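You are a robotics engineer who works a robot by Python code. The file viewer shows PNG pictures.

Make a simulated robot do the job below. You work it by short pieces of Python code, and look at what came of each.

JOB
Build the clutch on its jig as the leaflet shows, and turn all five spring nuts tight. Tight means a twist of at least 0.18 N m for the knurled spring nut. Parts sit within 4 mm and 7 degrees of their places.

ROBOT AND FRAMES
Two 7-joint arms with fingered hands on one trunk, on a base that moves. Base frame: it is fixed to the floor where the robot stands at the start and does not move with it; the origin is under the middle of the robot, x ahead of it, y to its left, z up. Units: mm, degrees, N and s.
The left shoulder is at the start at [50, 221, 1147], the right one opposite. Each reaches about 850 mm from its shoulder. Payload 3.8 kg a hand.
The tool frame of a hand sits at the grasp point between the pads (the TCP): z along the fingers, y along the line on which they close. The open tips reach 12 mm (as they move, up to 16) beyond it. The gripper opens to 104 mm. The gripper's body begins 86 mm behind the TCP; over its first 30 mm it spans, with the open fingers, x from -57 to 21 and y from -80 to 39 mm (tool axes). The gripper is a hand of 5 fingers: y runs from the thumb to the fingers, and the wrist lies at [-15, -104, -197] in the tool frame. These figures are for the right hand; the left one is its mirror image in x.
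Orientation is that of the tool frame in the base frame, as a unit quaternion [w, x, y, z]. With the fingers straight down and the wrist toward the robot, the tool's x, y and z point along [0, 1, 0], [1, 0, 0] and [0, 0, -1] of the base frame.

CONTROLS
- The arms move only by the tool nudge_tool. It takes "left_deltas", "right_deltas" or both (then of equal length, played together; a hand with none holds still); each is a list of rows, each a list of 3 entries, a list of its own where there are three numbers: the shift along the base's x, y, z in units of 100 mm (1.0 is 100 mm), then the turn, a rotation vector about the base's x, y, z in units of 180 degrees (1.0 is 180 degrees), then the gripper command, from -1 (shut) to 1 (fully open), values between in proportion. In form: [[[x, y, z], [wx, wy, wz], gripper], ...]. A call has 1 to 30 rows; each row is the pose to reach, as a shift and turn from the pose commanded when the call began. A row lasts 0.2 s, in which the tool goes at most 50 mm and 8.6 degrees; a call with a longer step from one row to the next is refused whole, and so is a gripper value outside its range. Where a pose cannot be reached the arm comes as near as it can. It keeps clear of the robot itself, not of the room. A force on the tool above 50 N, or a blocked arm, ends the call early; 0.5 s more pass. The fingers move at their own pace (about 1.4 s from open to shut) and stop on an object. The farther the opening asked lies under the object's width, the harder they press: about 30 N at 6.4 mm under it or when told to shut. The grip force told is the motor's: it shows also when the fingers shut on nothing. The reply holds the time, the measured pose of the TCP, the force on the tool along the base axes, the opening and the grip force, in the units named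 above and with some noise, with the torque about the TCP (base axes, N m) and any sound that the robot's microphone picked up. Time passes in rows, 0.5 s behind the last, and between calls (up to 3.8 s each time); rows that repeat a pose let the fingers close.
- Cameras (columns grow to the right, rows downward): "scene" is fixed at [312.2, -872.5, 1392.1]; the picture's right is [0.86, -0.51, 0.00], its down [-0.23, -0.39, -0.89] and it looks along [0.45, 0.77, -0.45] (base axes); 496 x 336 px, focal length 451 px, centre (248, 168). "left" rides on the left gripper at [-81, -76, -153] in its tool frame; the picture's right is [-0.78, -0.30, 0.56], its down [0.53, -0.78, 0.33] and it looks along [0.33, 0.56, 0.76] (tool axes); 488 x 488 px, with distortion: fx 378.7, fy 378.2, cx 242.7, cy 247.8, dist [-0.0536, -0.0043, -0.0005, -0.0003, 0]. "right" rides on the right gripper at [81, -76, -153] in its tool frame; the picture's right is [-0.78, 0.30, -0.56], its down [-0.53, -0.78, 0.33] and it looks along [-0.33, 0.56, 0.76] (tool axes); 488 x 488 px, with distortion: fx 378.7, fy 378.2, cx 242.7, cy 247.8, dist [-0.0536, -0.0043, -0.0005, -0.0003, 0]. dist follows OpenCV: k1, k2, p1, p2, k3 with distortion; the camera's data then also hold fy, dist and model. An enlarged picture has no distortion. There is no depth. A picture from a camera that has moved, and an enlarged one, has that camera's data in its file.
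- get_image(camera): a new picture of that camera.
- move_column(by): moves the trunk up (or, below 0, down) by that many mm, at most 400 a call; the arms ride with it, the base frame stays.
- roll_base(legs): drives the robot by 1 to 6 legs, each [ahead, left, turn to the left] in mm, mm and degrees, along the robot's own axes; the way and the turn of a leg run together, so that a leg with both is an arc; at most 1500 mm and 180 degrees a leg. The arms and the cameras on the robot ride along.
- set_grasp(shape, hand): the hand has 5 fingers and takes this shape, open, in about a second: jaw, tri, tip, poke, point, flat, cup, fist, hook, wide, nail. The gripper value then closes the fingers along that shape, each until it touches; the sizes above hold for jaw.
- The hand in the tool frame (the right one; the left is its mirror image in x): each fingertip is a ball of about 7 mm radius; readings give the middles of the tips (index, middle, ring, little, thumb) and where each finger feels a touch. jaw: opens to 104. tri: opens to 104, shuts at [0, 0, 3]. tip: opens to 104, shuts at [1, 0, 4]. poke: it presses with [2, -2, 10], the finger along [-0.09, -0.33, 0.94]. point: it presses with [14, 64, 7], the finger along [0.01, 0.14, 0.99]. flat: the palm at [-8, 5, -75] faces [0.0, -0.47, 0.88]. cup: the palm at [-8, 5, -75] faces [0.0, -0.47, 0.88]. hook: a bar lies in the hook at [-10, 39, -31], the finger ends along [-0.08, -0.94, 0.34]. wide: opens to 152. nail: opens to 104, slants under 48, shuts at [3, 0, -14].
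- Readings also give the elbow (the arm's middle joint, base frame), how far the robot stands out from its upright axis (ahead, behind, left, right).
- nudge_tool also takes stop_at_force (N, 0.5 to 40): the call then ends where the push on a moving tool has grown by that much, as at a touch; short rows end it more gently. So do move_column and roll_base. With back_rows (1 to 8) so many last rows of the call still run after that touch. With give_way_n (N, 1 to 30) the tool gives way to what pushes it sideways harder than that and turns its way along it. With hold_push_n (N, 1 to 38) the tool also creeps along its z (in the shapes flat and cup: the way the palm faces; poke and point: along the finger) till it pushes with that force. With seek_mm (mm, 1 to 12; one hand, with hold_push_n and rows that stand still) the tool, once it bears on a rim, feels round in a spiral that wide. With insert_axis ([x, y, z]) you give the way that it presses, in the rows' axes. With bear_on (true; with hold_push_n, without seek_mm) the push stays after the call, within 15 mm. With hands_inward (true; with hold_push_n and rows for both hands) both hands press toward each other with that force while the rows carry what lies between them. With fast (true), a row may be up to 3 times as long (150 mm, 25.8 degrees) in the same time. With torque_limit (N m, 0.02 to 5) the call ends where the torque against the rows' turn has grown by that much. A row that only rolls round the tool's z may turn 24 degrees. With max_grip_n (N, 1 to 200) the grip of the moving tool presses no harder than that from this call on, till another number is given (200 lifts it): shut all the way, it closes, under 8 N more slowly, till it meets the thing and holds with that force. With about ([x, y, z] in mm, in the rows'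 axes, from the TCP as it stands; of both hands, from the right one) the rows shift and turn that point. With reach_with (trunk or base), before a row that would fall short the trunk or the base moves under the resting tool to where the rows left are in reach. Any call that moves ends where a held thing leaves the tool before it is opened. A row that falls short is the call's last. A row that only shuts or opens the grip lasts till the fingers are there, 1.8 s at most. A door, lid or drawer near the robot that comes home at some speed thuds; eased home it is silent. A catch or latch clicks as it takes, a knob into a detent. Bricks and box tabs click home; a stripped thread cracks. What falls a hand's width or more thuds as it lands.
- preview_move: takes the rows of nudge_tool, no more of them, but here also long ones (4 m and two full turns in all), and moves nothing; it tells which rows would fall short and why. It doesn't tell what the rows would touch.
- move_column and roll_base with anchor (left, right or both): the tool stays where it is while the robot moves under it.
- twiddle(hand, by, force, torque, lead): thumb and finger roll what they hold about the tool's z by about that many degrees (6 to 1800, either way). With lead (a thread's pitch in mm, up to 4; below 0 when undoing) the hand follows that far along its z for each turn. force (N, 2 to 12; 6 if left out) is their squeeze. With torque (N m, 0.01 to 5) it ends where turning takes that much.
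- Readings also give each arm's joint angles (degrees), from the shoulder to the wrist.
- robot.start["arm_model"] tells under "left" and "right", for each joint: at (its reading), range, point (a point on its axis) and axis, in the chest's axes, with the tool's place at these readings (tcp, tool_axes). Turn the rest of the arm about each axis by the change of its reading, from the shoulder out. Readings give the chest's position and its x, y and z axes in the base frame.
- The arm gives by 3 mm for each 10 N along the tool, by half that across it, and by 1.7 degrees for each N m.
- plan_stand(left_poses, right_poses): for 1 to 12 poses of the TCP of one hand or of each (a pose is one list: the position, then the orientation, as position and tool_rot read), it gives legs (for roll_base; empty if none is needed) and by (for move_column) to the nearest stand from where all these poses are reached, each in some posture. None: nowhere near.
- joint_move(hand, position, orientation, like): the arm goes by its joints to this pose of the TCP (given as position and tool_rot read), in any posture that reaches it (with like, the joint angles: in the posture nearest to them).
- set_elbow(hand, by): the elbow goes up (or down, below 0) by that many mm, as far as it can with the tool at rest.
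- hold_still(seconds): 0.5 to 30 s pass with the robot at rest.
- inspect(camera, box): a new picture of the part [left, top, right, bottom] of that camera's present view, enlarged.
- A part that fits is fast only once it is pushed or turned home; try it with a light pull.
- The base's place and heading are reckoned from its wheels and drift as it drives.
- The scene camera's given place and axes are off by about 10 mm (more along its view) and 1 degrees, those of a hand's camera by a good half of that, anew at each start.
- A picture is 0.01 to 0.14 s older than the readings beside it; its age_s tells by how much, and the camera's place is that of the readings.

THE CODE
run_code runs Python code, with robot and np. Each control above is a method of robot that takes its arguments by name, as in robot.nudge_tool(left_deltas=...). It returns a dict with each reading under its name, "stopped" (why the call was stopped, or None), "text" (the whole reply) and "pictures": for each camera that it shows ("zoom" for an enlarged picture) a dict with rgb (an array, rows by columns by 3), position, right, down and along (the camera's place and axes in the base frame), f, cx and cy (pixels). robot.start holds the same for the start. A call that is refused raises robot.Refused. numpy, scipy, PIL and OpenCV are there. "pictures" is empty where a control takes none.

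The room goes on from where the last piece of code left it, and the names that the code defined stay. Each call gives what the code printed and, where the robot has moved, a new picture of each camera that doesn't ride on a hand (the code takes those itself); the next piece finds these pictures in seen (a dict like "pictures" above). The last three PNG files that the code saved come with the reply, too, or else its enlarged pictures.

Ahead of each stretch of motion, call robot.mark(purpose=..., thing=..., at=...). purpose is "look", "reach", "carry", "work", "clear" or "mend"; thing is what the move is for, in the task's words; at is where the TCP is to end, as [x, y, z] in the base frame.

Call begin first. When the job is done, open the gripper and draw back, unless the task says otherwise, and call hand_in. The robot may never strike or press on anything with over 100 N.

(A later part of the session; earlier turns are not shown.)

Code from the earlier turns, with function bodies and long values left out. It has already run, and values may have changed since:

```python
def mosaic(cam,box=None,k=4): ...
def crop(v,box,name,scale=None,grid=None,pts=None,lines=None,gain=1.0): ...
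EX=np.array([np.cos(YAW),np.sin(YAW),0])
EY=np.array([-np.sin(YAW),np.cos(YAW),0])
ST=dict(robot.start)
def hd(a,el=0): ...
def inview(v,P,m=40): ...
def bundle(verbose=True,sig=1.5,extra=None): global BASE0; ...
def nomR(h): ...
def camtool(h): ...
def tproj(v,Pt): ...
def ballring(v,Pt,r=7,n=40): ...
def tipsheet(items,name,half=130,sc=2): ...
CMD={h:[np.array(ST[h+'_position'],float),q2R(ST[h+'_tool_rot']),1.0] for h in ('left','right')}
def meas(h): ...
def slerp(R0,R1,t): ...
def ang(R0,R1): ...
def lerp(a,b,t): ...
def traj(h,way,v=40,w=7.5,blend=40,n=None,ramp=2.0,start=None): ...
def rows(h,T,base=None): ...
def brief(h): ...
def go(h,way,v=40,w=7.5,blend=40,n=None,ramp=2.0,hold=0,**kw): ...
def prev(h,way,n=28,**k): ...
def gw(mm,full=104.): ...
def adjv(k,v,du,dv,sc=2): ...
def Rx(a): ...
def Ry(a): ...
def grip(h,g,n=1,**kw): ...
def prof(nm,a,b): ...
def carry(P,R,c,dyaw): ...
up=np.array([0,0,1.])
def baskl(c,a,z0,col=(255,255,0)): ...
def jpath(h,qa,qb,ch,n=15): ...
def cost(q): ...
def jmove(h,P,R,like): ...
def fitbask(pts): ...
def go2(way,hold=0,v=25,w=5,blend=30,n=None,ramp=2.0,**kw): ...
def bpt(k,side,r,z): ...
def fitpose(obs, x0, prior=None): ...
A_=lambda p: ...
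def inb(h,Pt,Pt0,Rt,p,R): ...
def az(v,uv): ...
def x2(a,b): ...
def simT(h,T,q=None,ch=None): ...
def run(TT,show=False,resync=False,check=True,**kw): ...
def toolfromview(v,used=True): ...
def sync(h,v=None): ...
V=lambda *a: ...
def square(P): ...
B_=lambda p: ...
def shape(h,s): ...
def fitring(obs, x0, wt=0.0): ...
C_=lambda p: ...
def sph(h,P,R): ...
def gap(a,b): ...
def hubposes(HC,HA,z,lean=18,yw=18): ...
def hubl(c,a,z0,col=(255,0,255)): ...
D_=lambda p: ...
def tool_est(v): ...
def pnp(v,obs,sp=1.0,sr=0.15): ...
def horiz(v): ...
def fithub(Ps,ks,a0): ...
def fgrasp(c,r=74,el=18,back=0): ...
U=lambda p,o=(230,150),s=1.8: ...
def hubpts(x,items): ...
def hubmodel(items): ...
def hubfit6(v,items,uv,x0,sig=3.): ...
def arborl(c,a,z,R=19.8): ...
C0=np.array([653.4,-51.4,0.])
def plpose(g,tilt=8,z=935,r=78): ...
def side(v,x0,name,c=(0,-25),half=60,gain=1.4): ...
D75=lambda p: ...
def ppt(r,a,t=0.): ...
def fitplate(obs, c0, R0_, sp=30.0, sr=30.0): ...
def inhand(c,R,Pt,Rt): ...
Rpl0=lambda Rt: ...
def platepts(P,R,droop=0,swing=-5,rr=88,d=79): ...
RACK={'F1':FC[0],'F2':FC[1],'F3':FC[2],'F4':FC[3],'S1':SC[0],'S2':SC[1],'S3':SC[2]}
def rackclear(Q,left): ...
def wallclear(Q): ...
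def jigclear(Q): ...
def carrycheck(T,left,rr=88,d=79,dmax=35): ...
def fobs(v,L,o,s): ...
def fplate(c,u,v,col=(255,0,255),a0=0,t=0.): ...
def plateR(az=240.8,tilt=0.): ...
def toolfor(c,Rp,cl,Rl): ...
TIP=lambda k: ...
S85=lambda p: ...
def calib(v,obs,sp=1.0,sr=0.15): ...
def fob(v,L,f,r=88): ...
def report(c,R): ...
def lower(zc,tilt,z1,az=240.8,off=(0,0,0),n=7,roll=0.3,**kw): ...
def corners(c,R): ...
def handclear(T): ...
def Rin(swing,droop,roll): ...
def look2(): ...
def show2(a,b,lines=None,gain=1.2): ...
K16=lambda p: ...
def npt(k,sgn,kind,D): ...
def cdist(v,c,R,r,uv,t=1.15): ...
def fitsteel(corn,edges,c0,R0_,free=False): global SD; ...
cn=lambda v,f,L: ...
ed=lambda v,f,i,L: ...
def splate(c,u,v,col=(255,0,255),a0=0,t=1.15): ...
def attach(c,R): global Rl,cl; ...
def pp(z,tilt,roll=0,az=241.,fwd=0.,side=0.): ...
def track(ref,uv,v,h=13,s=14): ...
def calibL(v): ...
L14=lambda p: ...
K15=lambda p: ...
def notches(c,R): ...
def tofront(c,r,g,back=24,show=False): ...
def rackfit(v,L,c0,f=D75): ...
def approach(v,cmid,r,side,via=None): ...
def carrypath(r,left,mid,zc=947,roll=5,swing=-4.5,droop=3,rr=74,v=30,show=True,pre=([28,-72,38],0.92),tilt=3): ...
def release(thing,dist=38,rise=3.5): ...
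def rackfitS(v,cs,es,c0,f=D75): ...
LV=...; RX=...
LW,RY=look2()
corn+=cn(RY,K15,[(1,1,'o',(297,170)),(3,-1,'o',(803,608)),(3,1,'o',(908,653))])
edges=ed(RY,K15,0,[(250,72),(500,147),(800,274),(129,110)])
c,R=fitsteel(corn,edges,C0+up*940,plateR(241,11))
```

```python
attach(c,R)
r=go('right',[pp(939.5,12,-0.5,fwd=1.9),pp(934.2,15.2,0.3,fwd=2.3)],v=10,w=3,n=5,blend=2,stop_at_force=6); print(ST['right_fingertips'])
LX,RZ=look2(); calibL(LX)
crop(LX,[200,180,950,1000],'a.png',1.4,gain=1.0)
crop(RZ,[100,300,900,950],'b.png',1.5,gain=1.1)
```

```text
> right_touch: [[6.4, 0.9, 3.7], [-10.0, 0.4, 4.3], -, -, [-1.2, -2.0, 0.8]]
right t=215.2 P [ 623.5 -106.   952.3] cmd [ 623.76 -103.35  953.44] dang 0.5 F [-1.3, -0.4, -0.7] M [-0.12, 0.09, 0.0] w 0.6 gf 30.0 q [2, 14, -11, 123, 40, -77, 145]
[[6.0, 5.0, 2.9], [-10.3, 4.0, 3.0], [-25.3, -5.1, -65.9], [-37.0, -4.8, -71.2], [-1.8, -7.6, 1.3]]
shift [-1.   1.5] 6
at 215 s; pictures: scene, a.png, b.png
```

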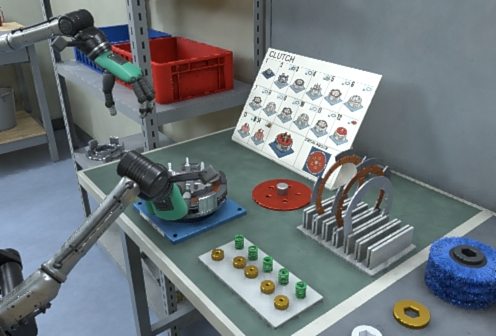

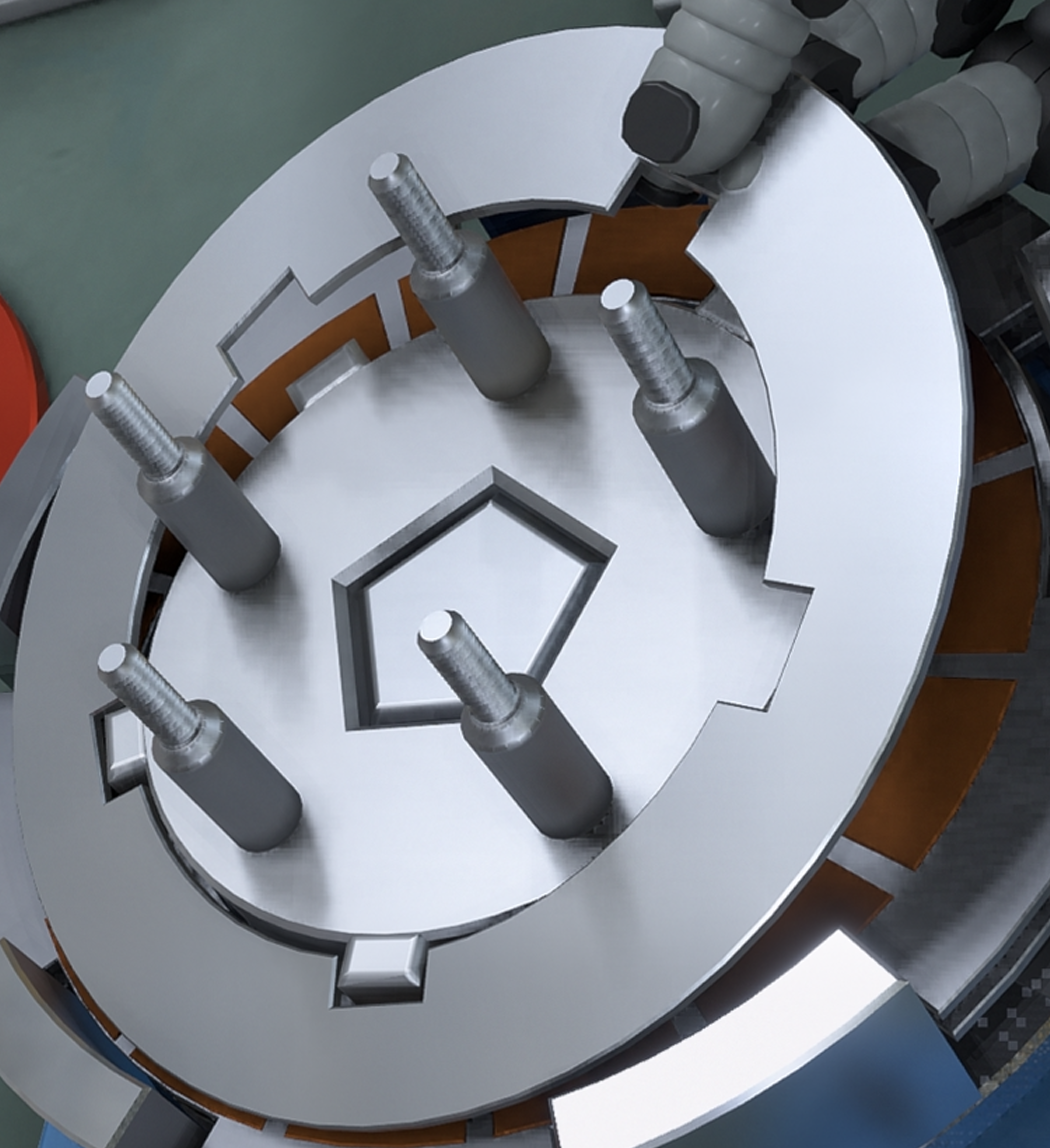

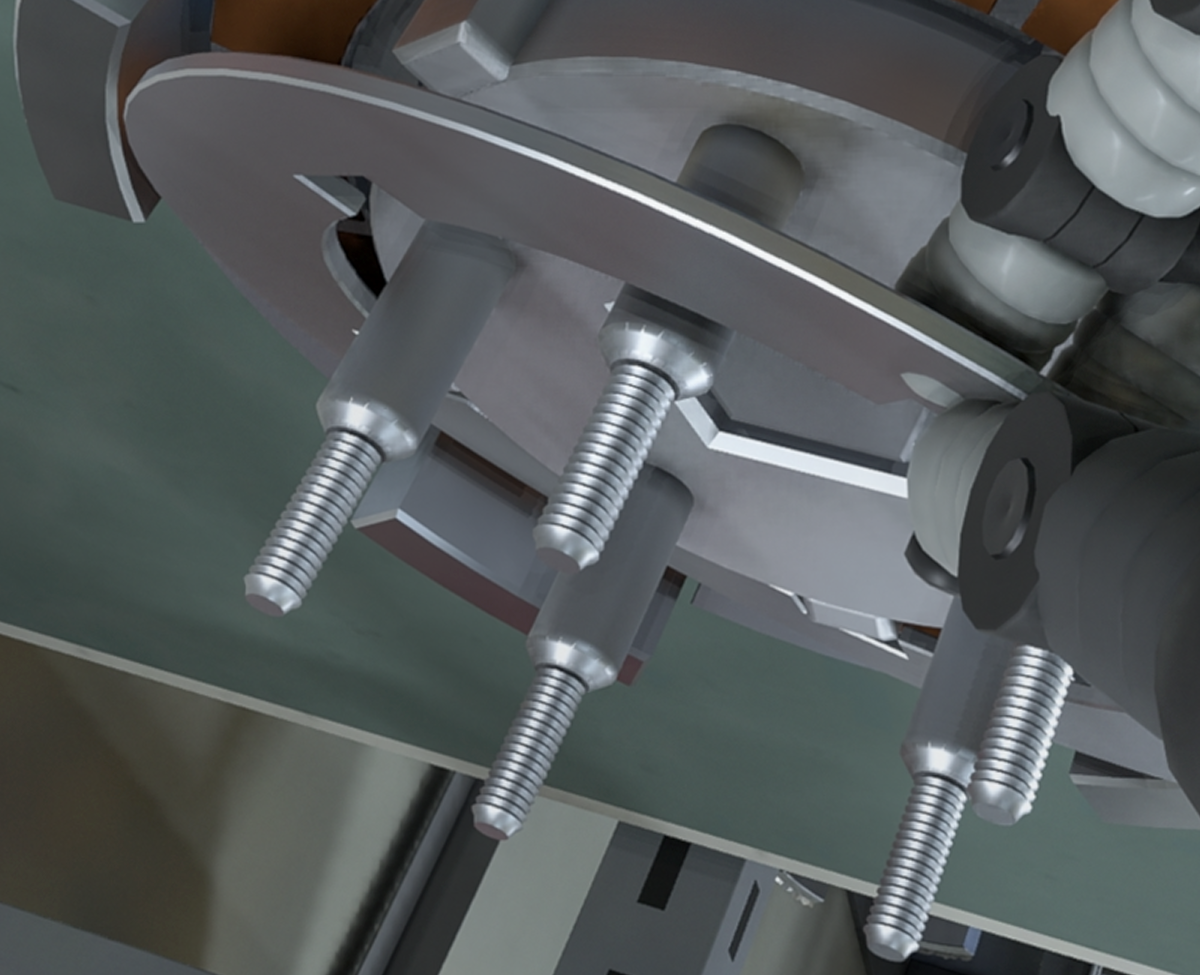

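```python
def release2(thing,rise=1.5,drop=7,dist=44):
    P,R,_=CMD['right']; g7=gw(6.5)
    Pa=P+up*rise; Pb=P+hd(241)*dist-up*(drop+1)
    robot.mark(purpose='clear',thing=thing,at=[float(a) for a in Pb])
    T=[(Pa,R,g7)]+traj('right',[(P+hd(241)*18-up*drop,R,g7),(Pb,R,g7)],n=8,blend=5,start=(Pa,R,g7))
    return run({'right':T})
r=release2('steel plate',drop=5)
LY,R2=look2(); calibL(LY); show2(LY,R2,gain=1.05)
```

```text
right t=217.5 P [ 602.5 -142.4  946.8] cmd [ 602.43 -141.83  947.44] dang 0.6 F [-0.2, -0.7, -0.2] M [-0.02, 0.01, -0.01] w 4.1 gf 0.1 q [-4, 18, -5, 127, 46, -76, 141]
shift [-1.2  1.3] 6
at 217 s; pictures: scene, a.png, b.png
```

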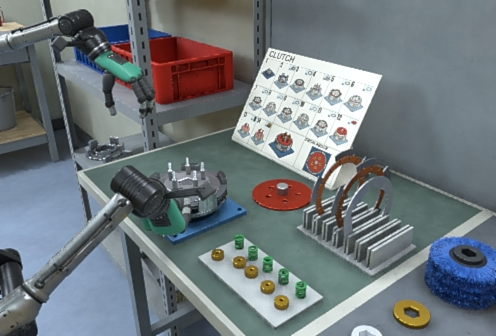

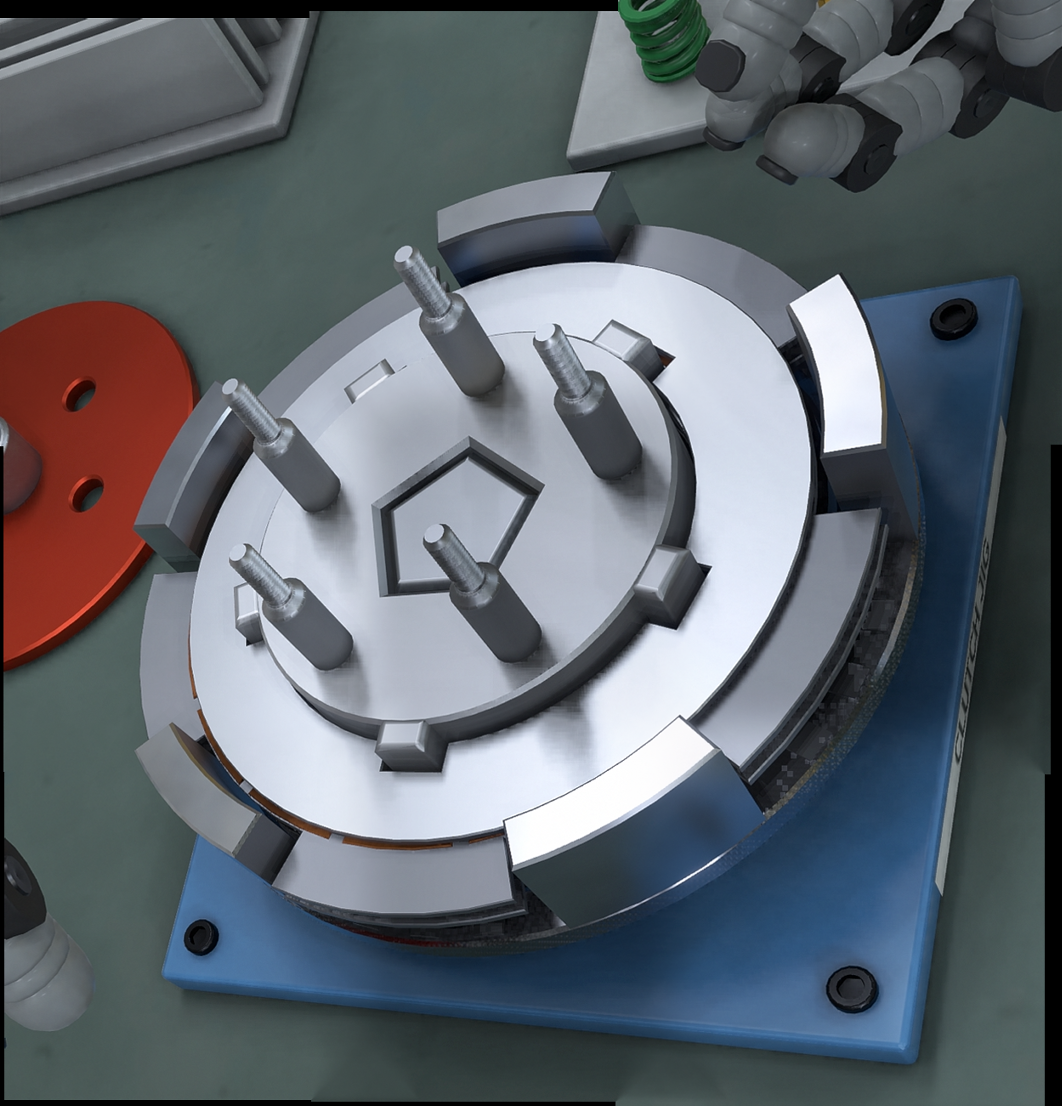

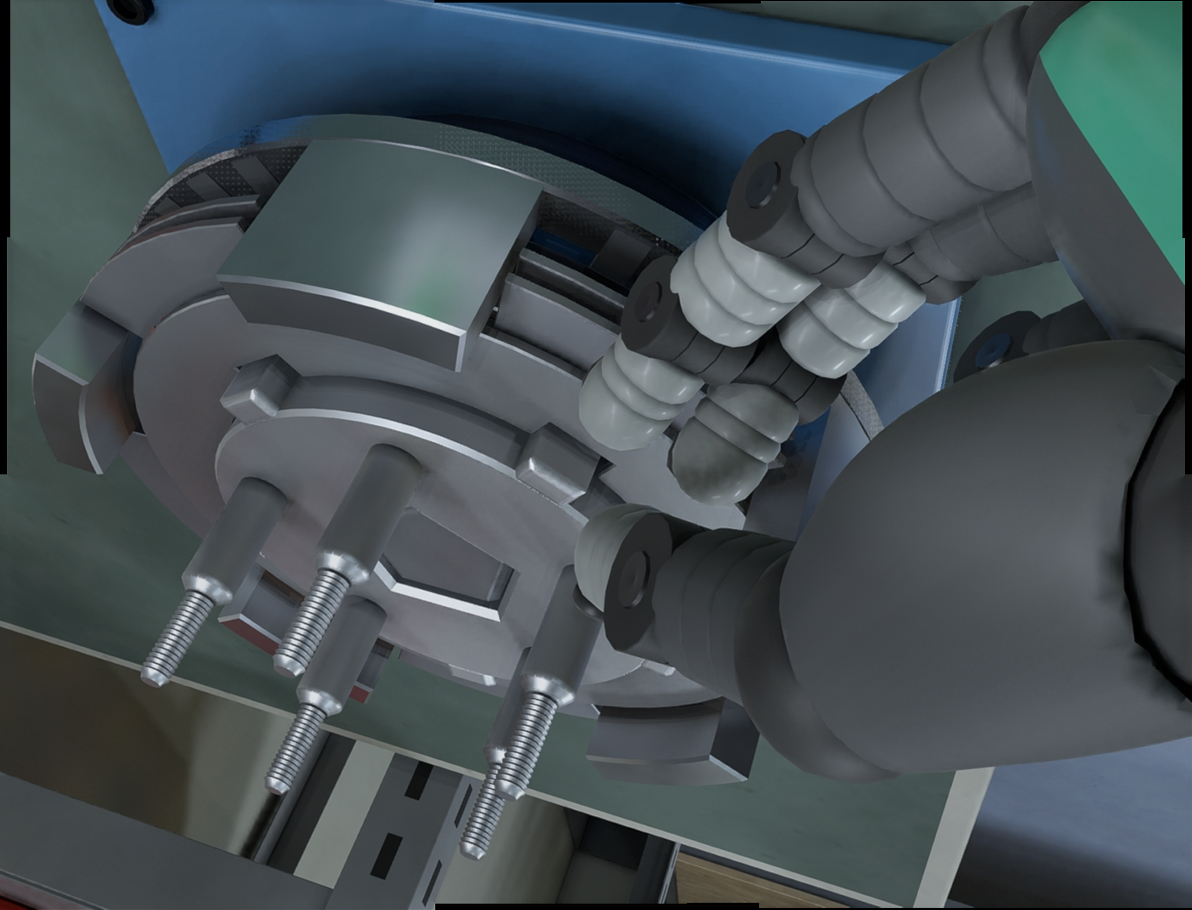

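```python
calib(R2,[(TIP(k),S85(p)) for k,p in [(4,(153,682)),(3,(288,671)),(0,(276,790)),(2,(509,795)),(1,(471,854))]])
corn=cn(LY,S85,[(4,1,'o',(712,565)),(4,-1,'o',(677,629)),(3,-1,'o',(379,770)),(3,1,'o',(441,771)),(0,-1,'o',(676,357)),(2,1,'o',(246,646))])
edges=ed(LY,S85,0,[(600,262),(811,480),(420,839),(190,630)])+ed(R2,S85,0,[(134,390),(540,363)])
c,R=fitsteel(corn,edges,C0+up*914,plateR(241,0)); report(c,R)
if abs(c[2]-914.4)<1.5:
    sync('right',R2)
    THING='friction plate'
    T=tofront(RACK['F4'],77,gw(10),back=26)
    robot.mark(purpose='reach',thing=THING,at=[float(a) for a in fgrasp(RACK['F4'],77)[0]])
    r=run({'right':T+[T[-1]]}); print(ST['right_fingertips'])
    R3=mosaic('right',[40,120,380,460],4)
    crop(R3,[0,0,R3.img.shape[1],R3.img.shape[0]],'a.png',0.75,gain=1.2,lines=fplate(RACK['F4'],up,-EX,t=-1.2))
    crop(R3,[0,0,R3.img.shape[1],R3.img.shape[0]],'b.png',0.75,gain=1.2)
```

```text
cam [ 0.81 -2.37 -1.   -0.09  0.12  0.08] [0.07 0.13 0.05 0.14 0.33]
res [0.1 0.1 0.1 0.1 0.1 0.1] [-0.1 -0.1 -0.  -0.2  0.2 -0.1]
centre-C0 [ -0.76   0.36 915.07] az 240.06 tilt -0.1 roll 0.0
sync right [[ 0.07 -0.57 -0.64]
 [ 0.89  0.12 -0.86]]
14 (np.float64(0.003188023172357042), np.float64(15.276066829125767), np.float64(8.700113041415214)) 905 jig 18
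right t=220.8 P [ 798.1 -346.   976.1] cmd [ 798.19 -346.31  976.5 ] dang 0.3 F [-0.2, 0.3, 0.5] M [-0.02, 0.01, 0.01] w 7.0 gf 0.1 q [21, 28, -25, 97, -35, -62, 148]
[[7.8, 12.1, 4.7], [-8.3, 12.2, 4.1], [-25.1, -7.3, -54.9], [-37.0, -9.4, -62.1], [0.0, -11.6, 3.0]]
at 221 s; pictures: scene, a.png, b.png
```

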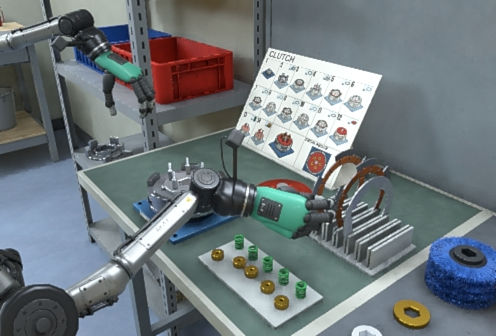

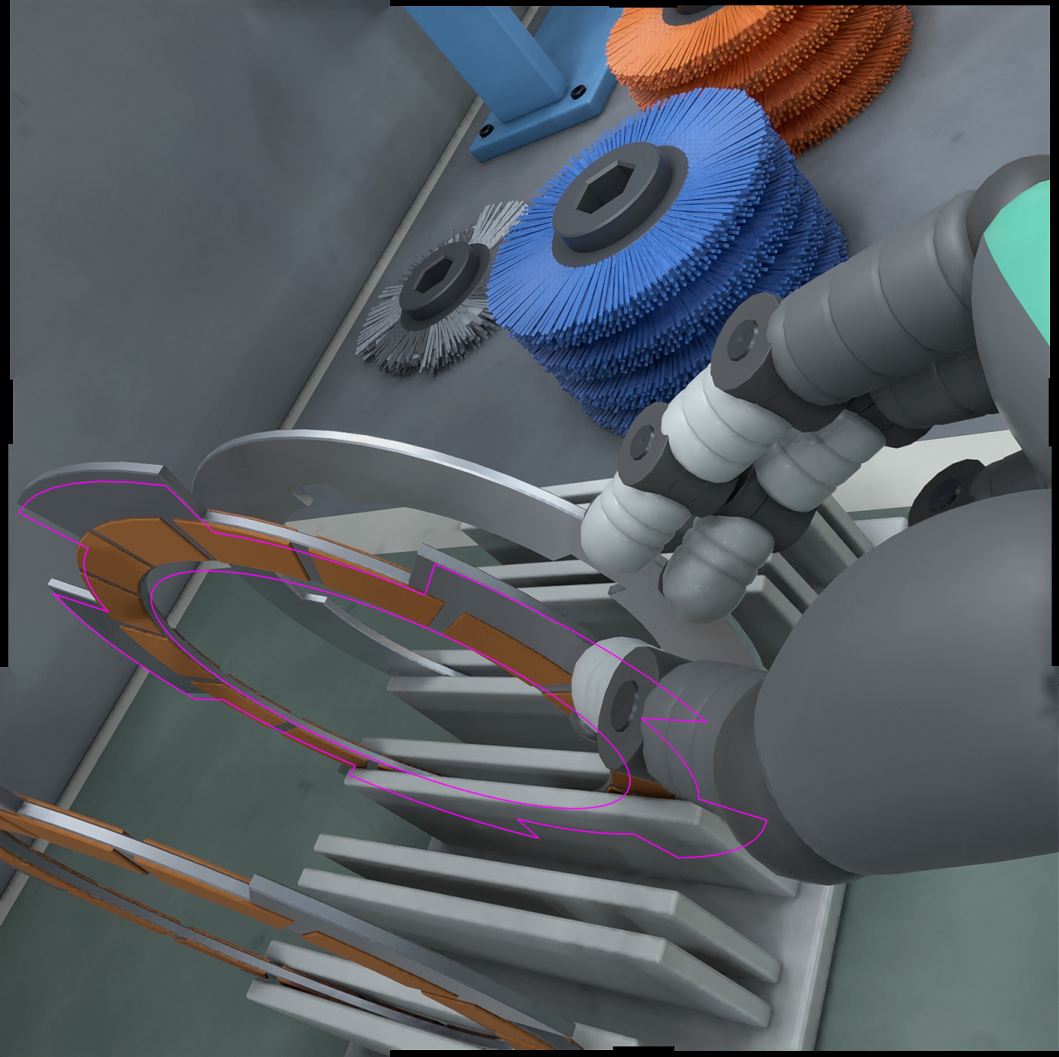

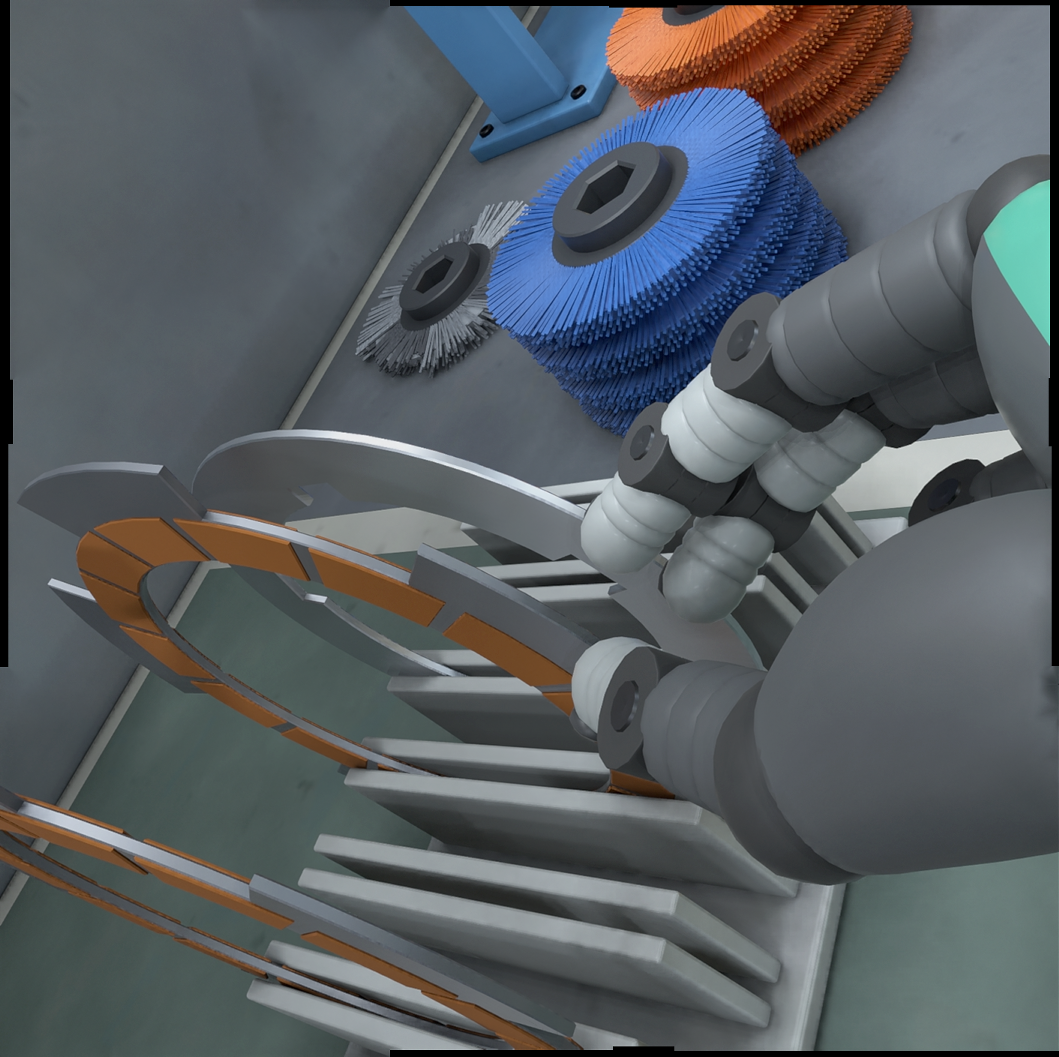

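```python
c4=rackfit(R3,[(0,1,(418,552)),(1,-1,(159,472)),(1,1,(19,500)),(2,-1,(48,584))],RACK['F4'])
res=approach(R3,c4,79,0.0)
R4=mosaic('right',[0,100,400,488],3)
crop(R4,[0,0,R4.img.shape[1],R4.img.shape[0]],'a.png',0.8,gain=1.2)
if res and ST['right_grasp_force']>20:
    sync('right',R4)
    T,out,s=carrypath(78,['F2','S1'],[(up*60-EX*25,0),(up*106-EX*148,0.02)],zc=949,roll=2,swing=-3,droop=4,rr=88,show=False,tilt=5)
```

```text
d [ 6.5 -1.8 -0.3  1.4  0.1 -0. ] res 0.40 at the pinch [ 6.5 -2.3 -0.5]
view - cmd [ 1.4  0.2 -0.2] ang 0.25
right t=222.5 P [ 826.3 -344.8  967.8] cmd [ 826.1  -345.3   968.85] dang 0.3 F [0.6, 0.0, 0.2] M [0.0, 0.03, -0.04] w 7.0 gf 0.0 q [26, 25, -26, 89, -36, -59, 149]
  > right_mean force: [0.44, 1.52, 0.2]
  > right_touch: [[8.9, 2.0, 3.8], [-9.5, 0.4, 2.3], -, -, [-0.3, -1.6, 3.2]]
right t=223.8 P [ 825.6 -344.   968.9] cmd [ 826.1  -345.3   968.85] dang 0.4 F [0.9, 3.8, -0.9] M [0.03, 0.04, -0.01] w 0.0 gf 30.2 q [26, 25, -26, 89, -36, -59, 149]
[[8.5, 5.7, 3.5], [-10.1, 5.3, 2.5], [-24.7, -6.9, -62.0], [-36.0, -7.1, -67.2], [0.5, -6.3, 3.6]]
sync right [[-0.5   1.3   0.05]
 [-0.5   0.65  0.02]]
23 (np.float64(0.004711712759287551), np.float64(8.056389053980354), np.float64(7.426448152383685)) rack 13.0 jig 24.0
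at 224 s; pictures: scene, a.png
```

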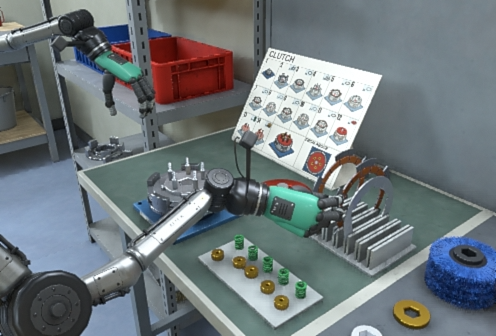

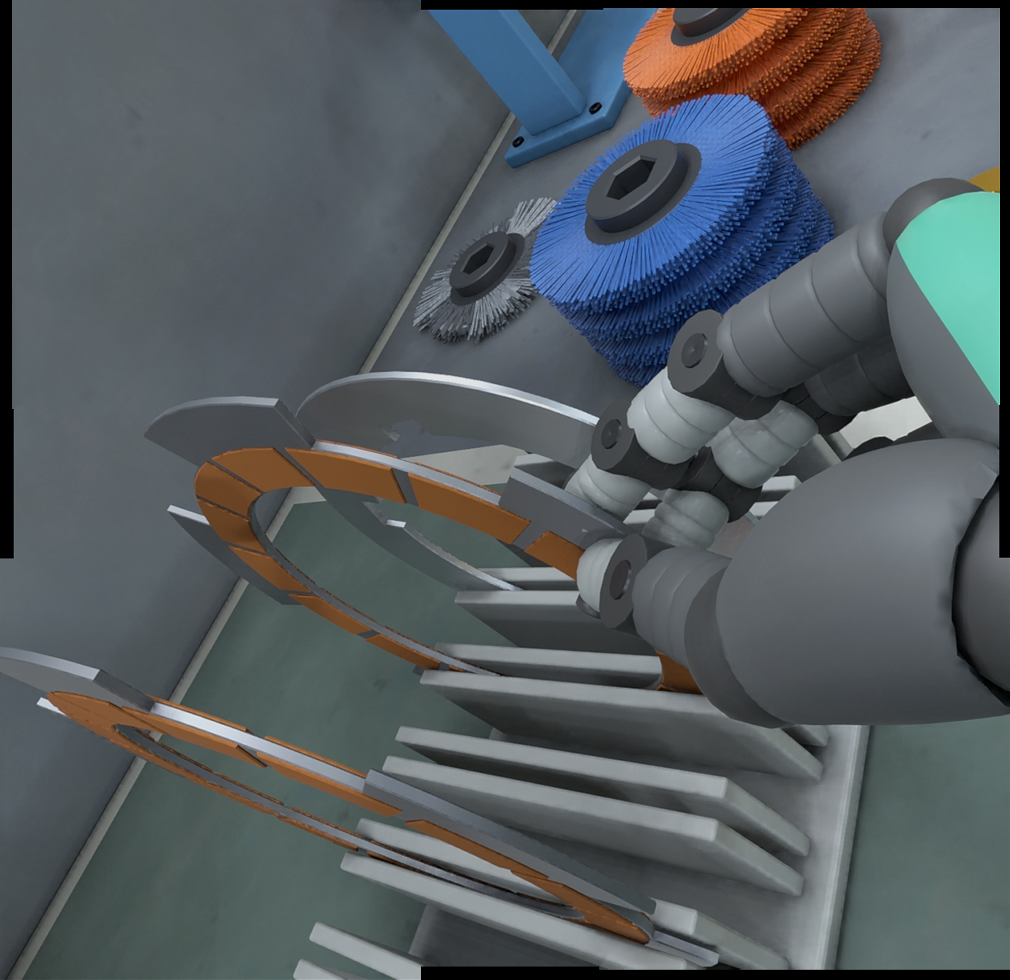

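```python
T,out,s=carrypath(78,['F2','S1'],[(up*60-EX*25+EY*2,0),(up*108-EX*150+EY*2,0.02)],zc=949,roll=2,swing=-3,droop=4,rr=88,show=False,tilt=5)
T[0]=(T[0][0]+EY*1.2,T[0][1],T[0][2]); T[1]=(T[1][0]+EY*0.7,T[1][1],T[1][2])
if out[:,3].min()>12 and out[:-3,5].min()>12 and s[1]>3:
    robot.mark(purpose='carry',thing=THING,at=[float(a) for a in T[-1][0]-up*12])
    r=run({'right':T+[T[-1]]}); print(ST['right_fingertips'])
    LZ,R5=look2(); calibL(LZ); show2(LZ,R5,gain=1.1)
```

```text
23 (np.float64(0.004707885248671159), np.float64(7.6675397523410425), np.float64(7.399594088565507)) rack 15.0 jig 24.0
  > right_touch: [[8.1, 1.6, 4.1], [-8.0, 1.9, 2.2], -, -, [0.1, -1.6, 2.9]]
right t=228.8 P [ 614.3 -123.9  954. ] cmd [ 613.71 -121.99  956.65] dang 0.5 F [0.4, -0.9, -1.1] M [-0.04, 0.02, 0.02] w 0.0 gf 30.0 q [-1, 14, -5, 123, 48, -76, 138]
[[8.1, 5.5, 2.2], [-8.2, 6.2, 3.0], [-25.2, -3.9, -64.6], [-36.9, -5.0, -70.9], [-0.1, -7.3, 2.8]]
shift [-2.3  3.4] 8
at 229 s; pictures: scene, a.png, b.png
```

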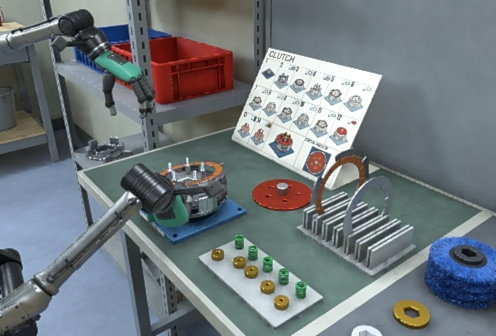

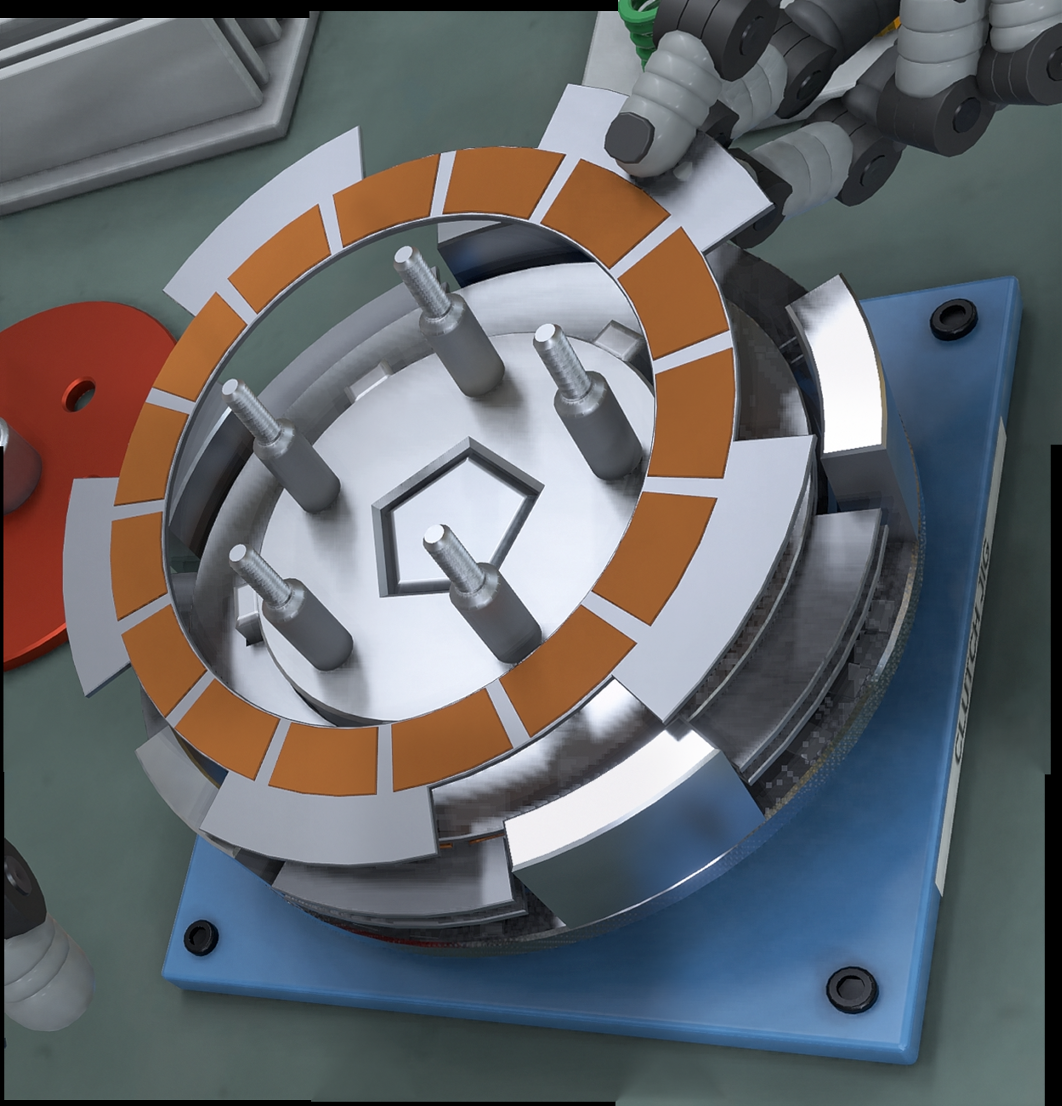

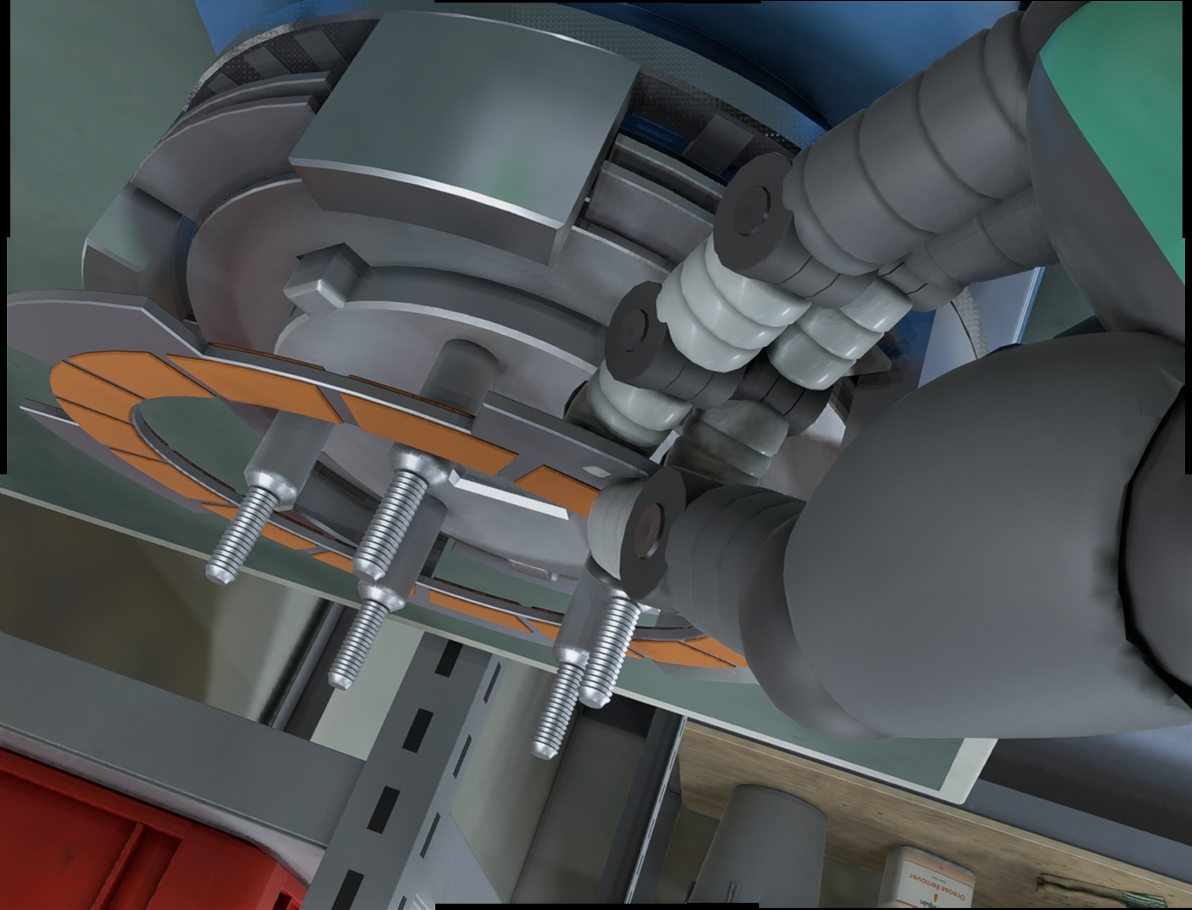

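```python
calib(R5,[(TIP(k),S85(p)) for k,p in [(4,(218,579)),(3,(366,575)),(0,(339,685)),(2,(593,702)),(1,(543,754))]])
obs=fob(LZ,[(0,1,(568,84)),(0,-1,(771,205)),(4,1,(813,434)),(4,-1,(663,722)),(3,1,(435,852)),(3,-1,(200,827)),(2,1,(84,695)),(2,-1,(74,479)),(1,1,(163,289)),(1,-1,(358,127))],S85)+fob(R5,[(0,1,(484,402)),(1,-1,(141,307)),(2,-1,(20,406))],S85)
c,R,e=fitplate(obs,C0+up*948,plateR(241,3)); print(e.round(1)); report(c,R); inhand(c,R,*tool_est(R5)); corners(c,R); print(tool_est(R5)[0],CMD['right'][0])
```

```text
cam [ 0.87 -1.9  -1.14 -0.01  0.03  0.08] [0.09 0.11 0.15 0.09 0.14]
[0.3 0.1 0.1 0.3 0.5 0.2 0.3 0.5 0.5 0.2 0.1 0.4 0.2]
centre-C0 [  7.55  -1.92 941.83] az 237.17 tilt 6.8 roll 7.3
centre in tool [ 0.6  9.1 83.3] swing 0.6 droop 5.4 roll -4.9 pinch in plate [80.5  0.4  1.5]
0  az 222.0 z 947.9 | az 261.9 z 955.4 | inner r 55.1 z 948.6
1  az 294.2 z 957.0 | az 330.9 z 952.7 | inner r 63.3 z 950.9
2  az 1.0 z 945.1 | az 36.8 z 935.0 | inner r 64.0 z 940.6
3  az 68.6 z 928.6 | az 108.9 z 926.7 | inner r 54.8 z 932.0
4  az 144.7 z 930.4 | az 187.1 z 939.3 | inner r 49.5 z 937.0
[ 616.2  -123.22  952.97] [ 613.71 -121.99  956.65]
at 229 s; pictures: none, as the robot has not moved
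```

```python
attach(c,R)
r=go('right',[pp(942,7,0.5,az=240.7,fwd=0.3),pp(930.2,9.1,0,az=240.7,fwd=0.4)],v=10,w=3,n=8,blend=2,stop_at_force=6); print(ST['right_fingertips'])
La,R6=look2(); calibL(La); show2(La,R6,gain=1.1)
```

```text
> right_touch: [[8.0, 1.0, 4.6], [-7.9, 1.8, 4.0], -, -, [0.3, -1.9, 3.5]]
right t=230.7 P [ 610.9 -125.7  947.2] cmd [ 611.58 -122.21  948.61] dang 0.3 F [-0.1, 0.3, -0.7] M [-0.01, 0.01, 0.01] w 0.0 gf 29.8 q [2, 14, -4, 119, 54, -82, 140]
[[8.3, 4.5, 3.0], [-8.2, 6.2, 3.0], [-25.2, -3.9, -64.6], [-36.9, -5.0, -70.9], [0.2, -5.5, 2.9]]
shift [-2.   2.8] 8
at 231 s; pictures: scene, a.png, b.png
```

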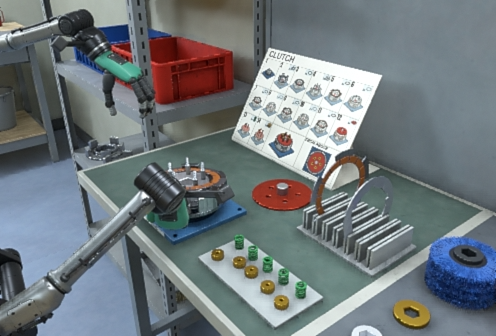

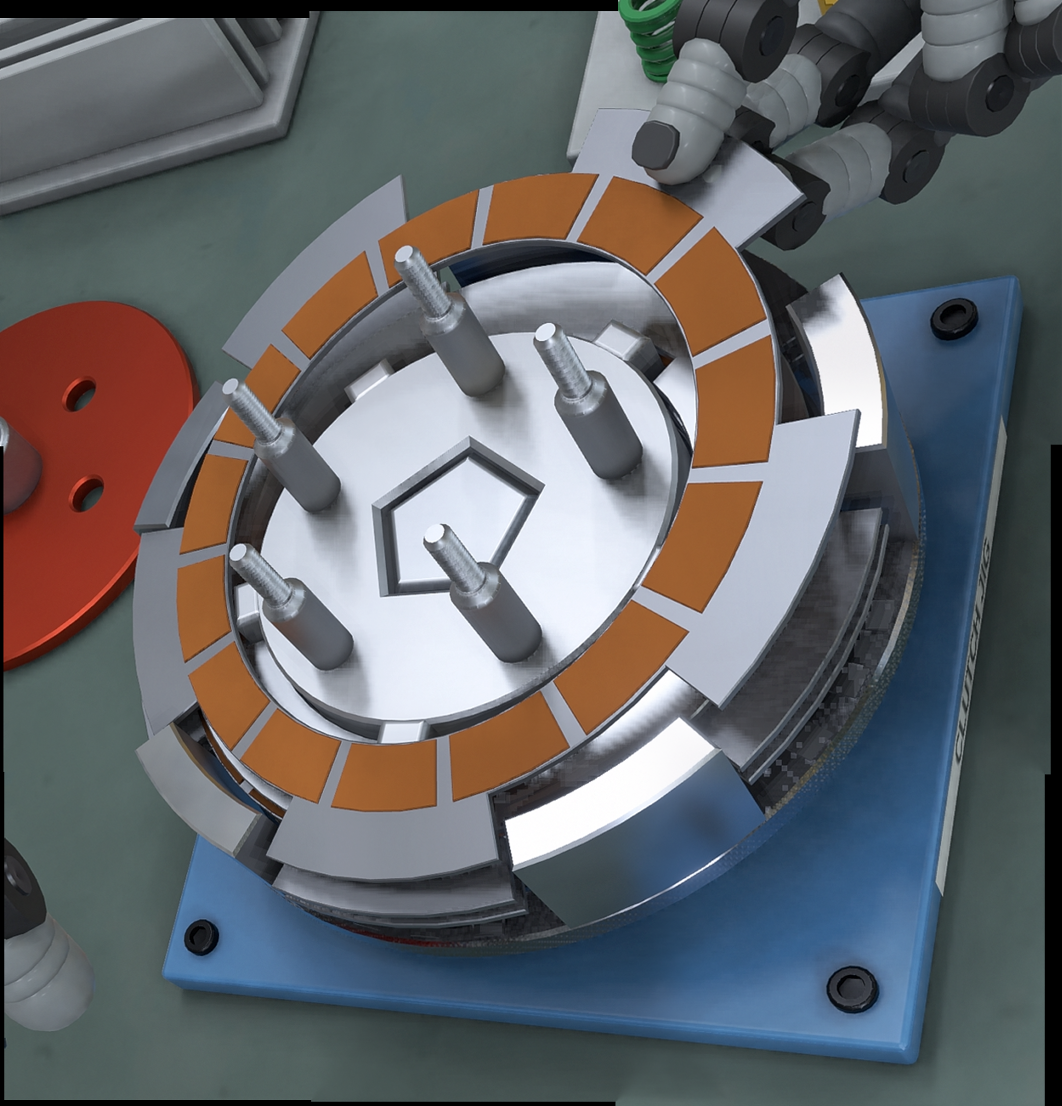

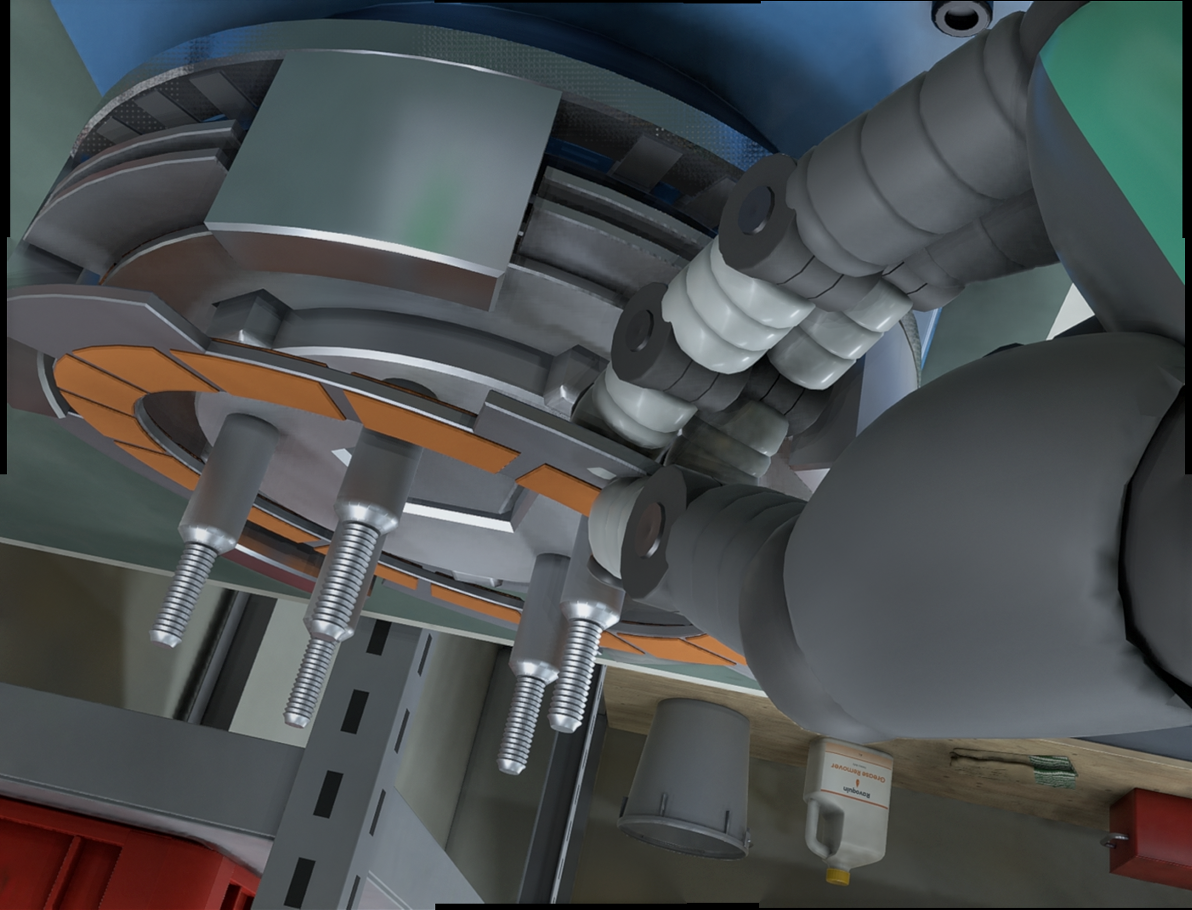

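```python
calib(R6,[(TIP(k),S85(p)) for k,p in [(4,(165,642)),(0,(295,723)),(2,(563,728)),(1,(510,770))]])
obs=fob(La,[(0,1,(599,109)),(0,-1,(803,195)),(4,1,(856,409)),(4,-1,(719,706)),(3,1,(496,858)),(3,-1,(268,856)),(2,-1,(140,534)),(1,1,(222,350)),(1,-1,(401,175))],S85)+fob(R6,[(0,1,(486,401)),(1,-1,(147,303))],S85)
c,R,e=fitplate(obs,C0+up*930,plateR(241,9)); print(e.round(1)); report(c,R); inhand(c,R,*tool_est(R6)); corners(c,R); print(tool_est(R6)[0],CMD['right'][0])
crop(La,[130,560,700,1080],'a.png',2,gain=1.2)
```

```text
cam [ 0.04 -1.56 -1.29 -0.14 -0.11  0.1 ] [0.2  0.17 0.11 0.02]
[0.4 0.3 0.  0.1 0.8 0.5 0.8 0.2 0.1 0.1 0.4]
centre-C0 [ -0.39  -2.48 931.86] az 240.39 tilt 9.4 roll -0.3
centre in tool [ 0.4 10.4 83.9] swing 0.9 droop 6.2 roll -4.4 pinch in plate [81.2  1.   1.7]
0  az 221.7 z 945.6 | az 260.2 z 945.2 | inner r 59.1 z 941.3
1  az 292.4 z 940.2 | az 330.3 z 931.0 | inner r 59.0 z 934.4
2  az 2.9 z 923.3 | az 42.6 z 917.9 | inner r 55.6 z 924.1
3  az 77.0 z 918.2 | az 117.2 z 924.1 | inner r 54.6 z 924.5
4  az 150.4 z 932.0 | az 189.0 z 941.0 | inner r 57.3 z 935.1
[ 612.85 -126.7   946.94] [ 611.58 -122.21  948.61]
at 231 s; pictures: a.png
```

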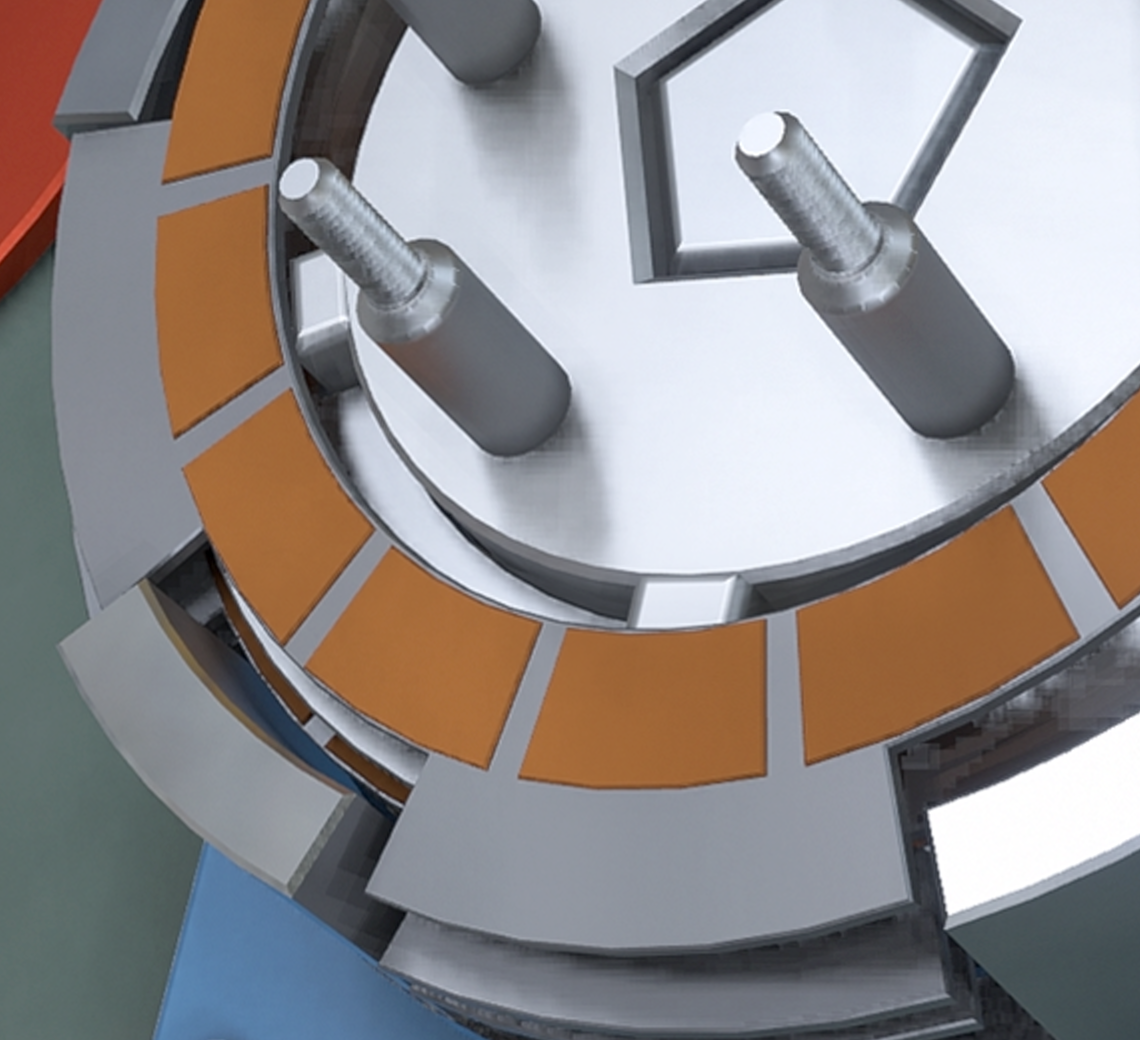

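```python
attach(c,R)
r=go('right',[pp(931.7,9.4,0,az=240.7,fwd=0.5),pp(929.8,9.3,0,az=240.7,fwd=0.5)],v=10,w=3,n=4,blend=1,stop_at_force=6); print(ST['right_fingertips'])
Lb,R7=look2(); calibL(Lb); show2(Lb,R7,gain=1.1)
```

```text
> right_touch: [[8.0, 1.4, 4.4], [-7.6, 1.2, 3.5], -, -, [0.3, -2.1, 2.9]]
right t=231.9 P [ 611.1 -121.   943.8] cmd [ 612.55 -119.53  946.39] dang 0.6 F [-0.1, 0.3, 0.0] M [-0.02, 0.02, -0.01] w 0.0 gf 30.8 q [2, 14, -5, 119, 53, -82, 140]
[[8.3, 4.5, 3.0], [-8.2, 6.2, 3.0], [-25.2, -3.9, -64.6], [-36.9, -5.0, -70.9], [0.2, -5.5, 2.9]]
shift [-2.   3.1] 8
at 232 s; pictures: scene, a.png, b.png
```

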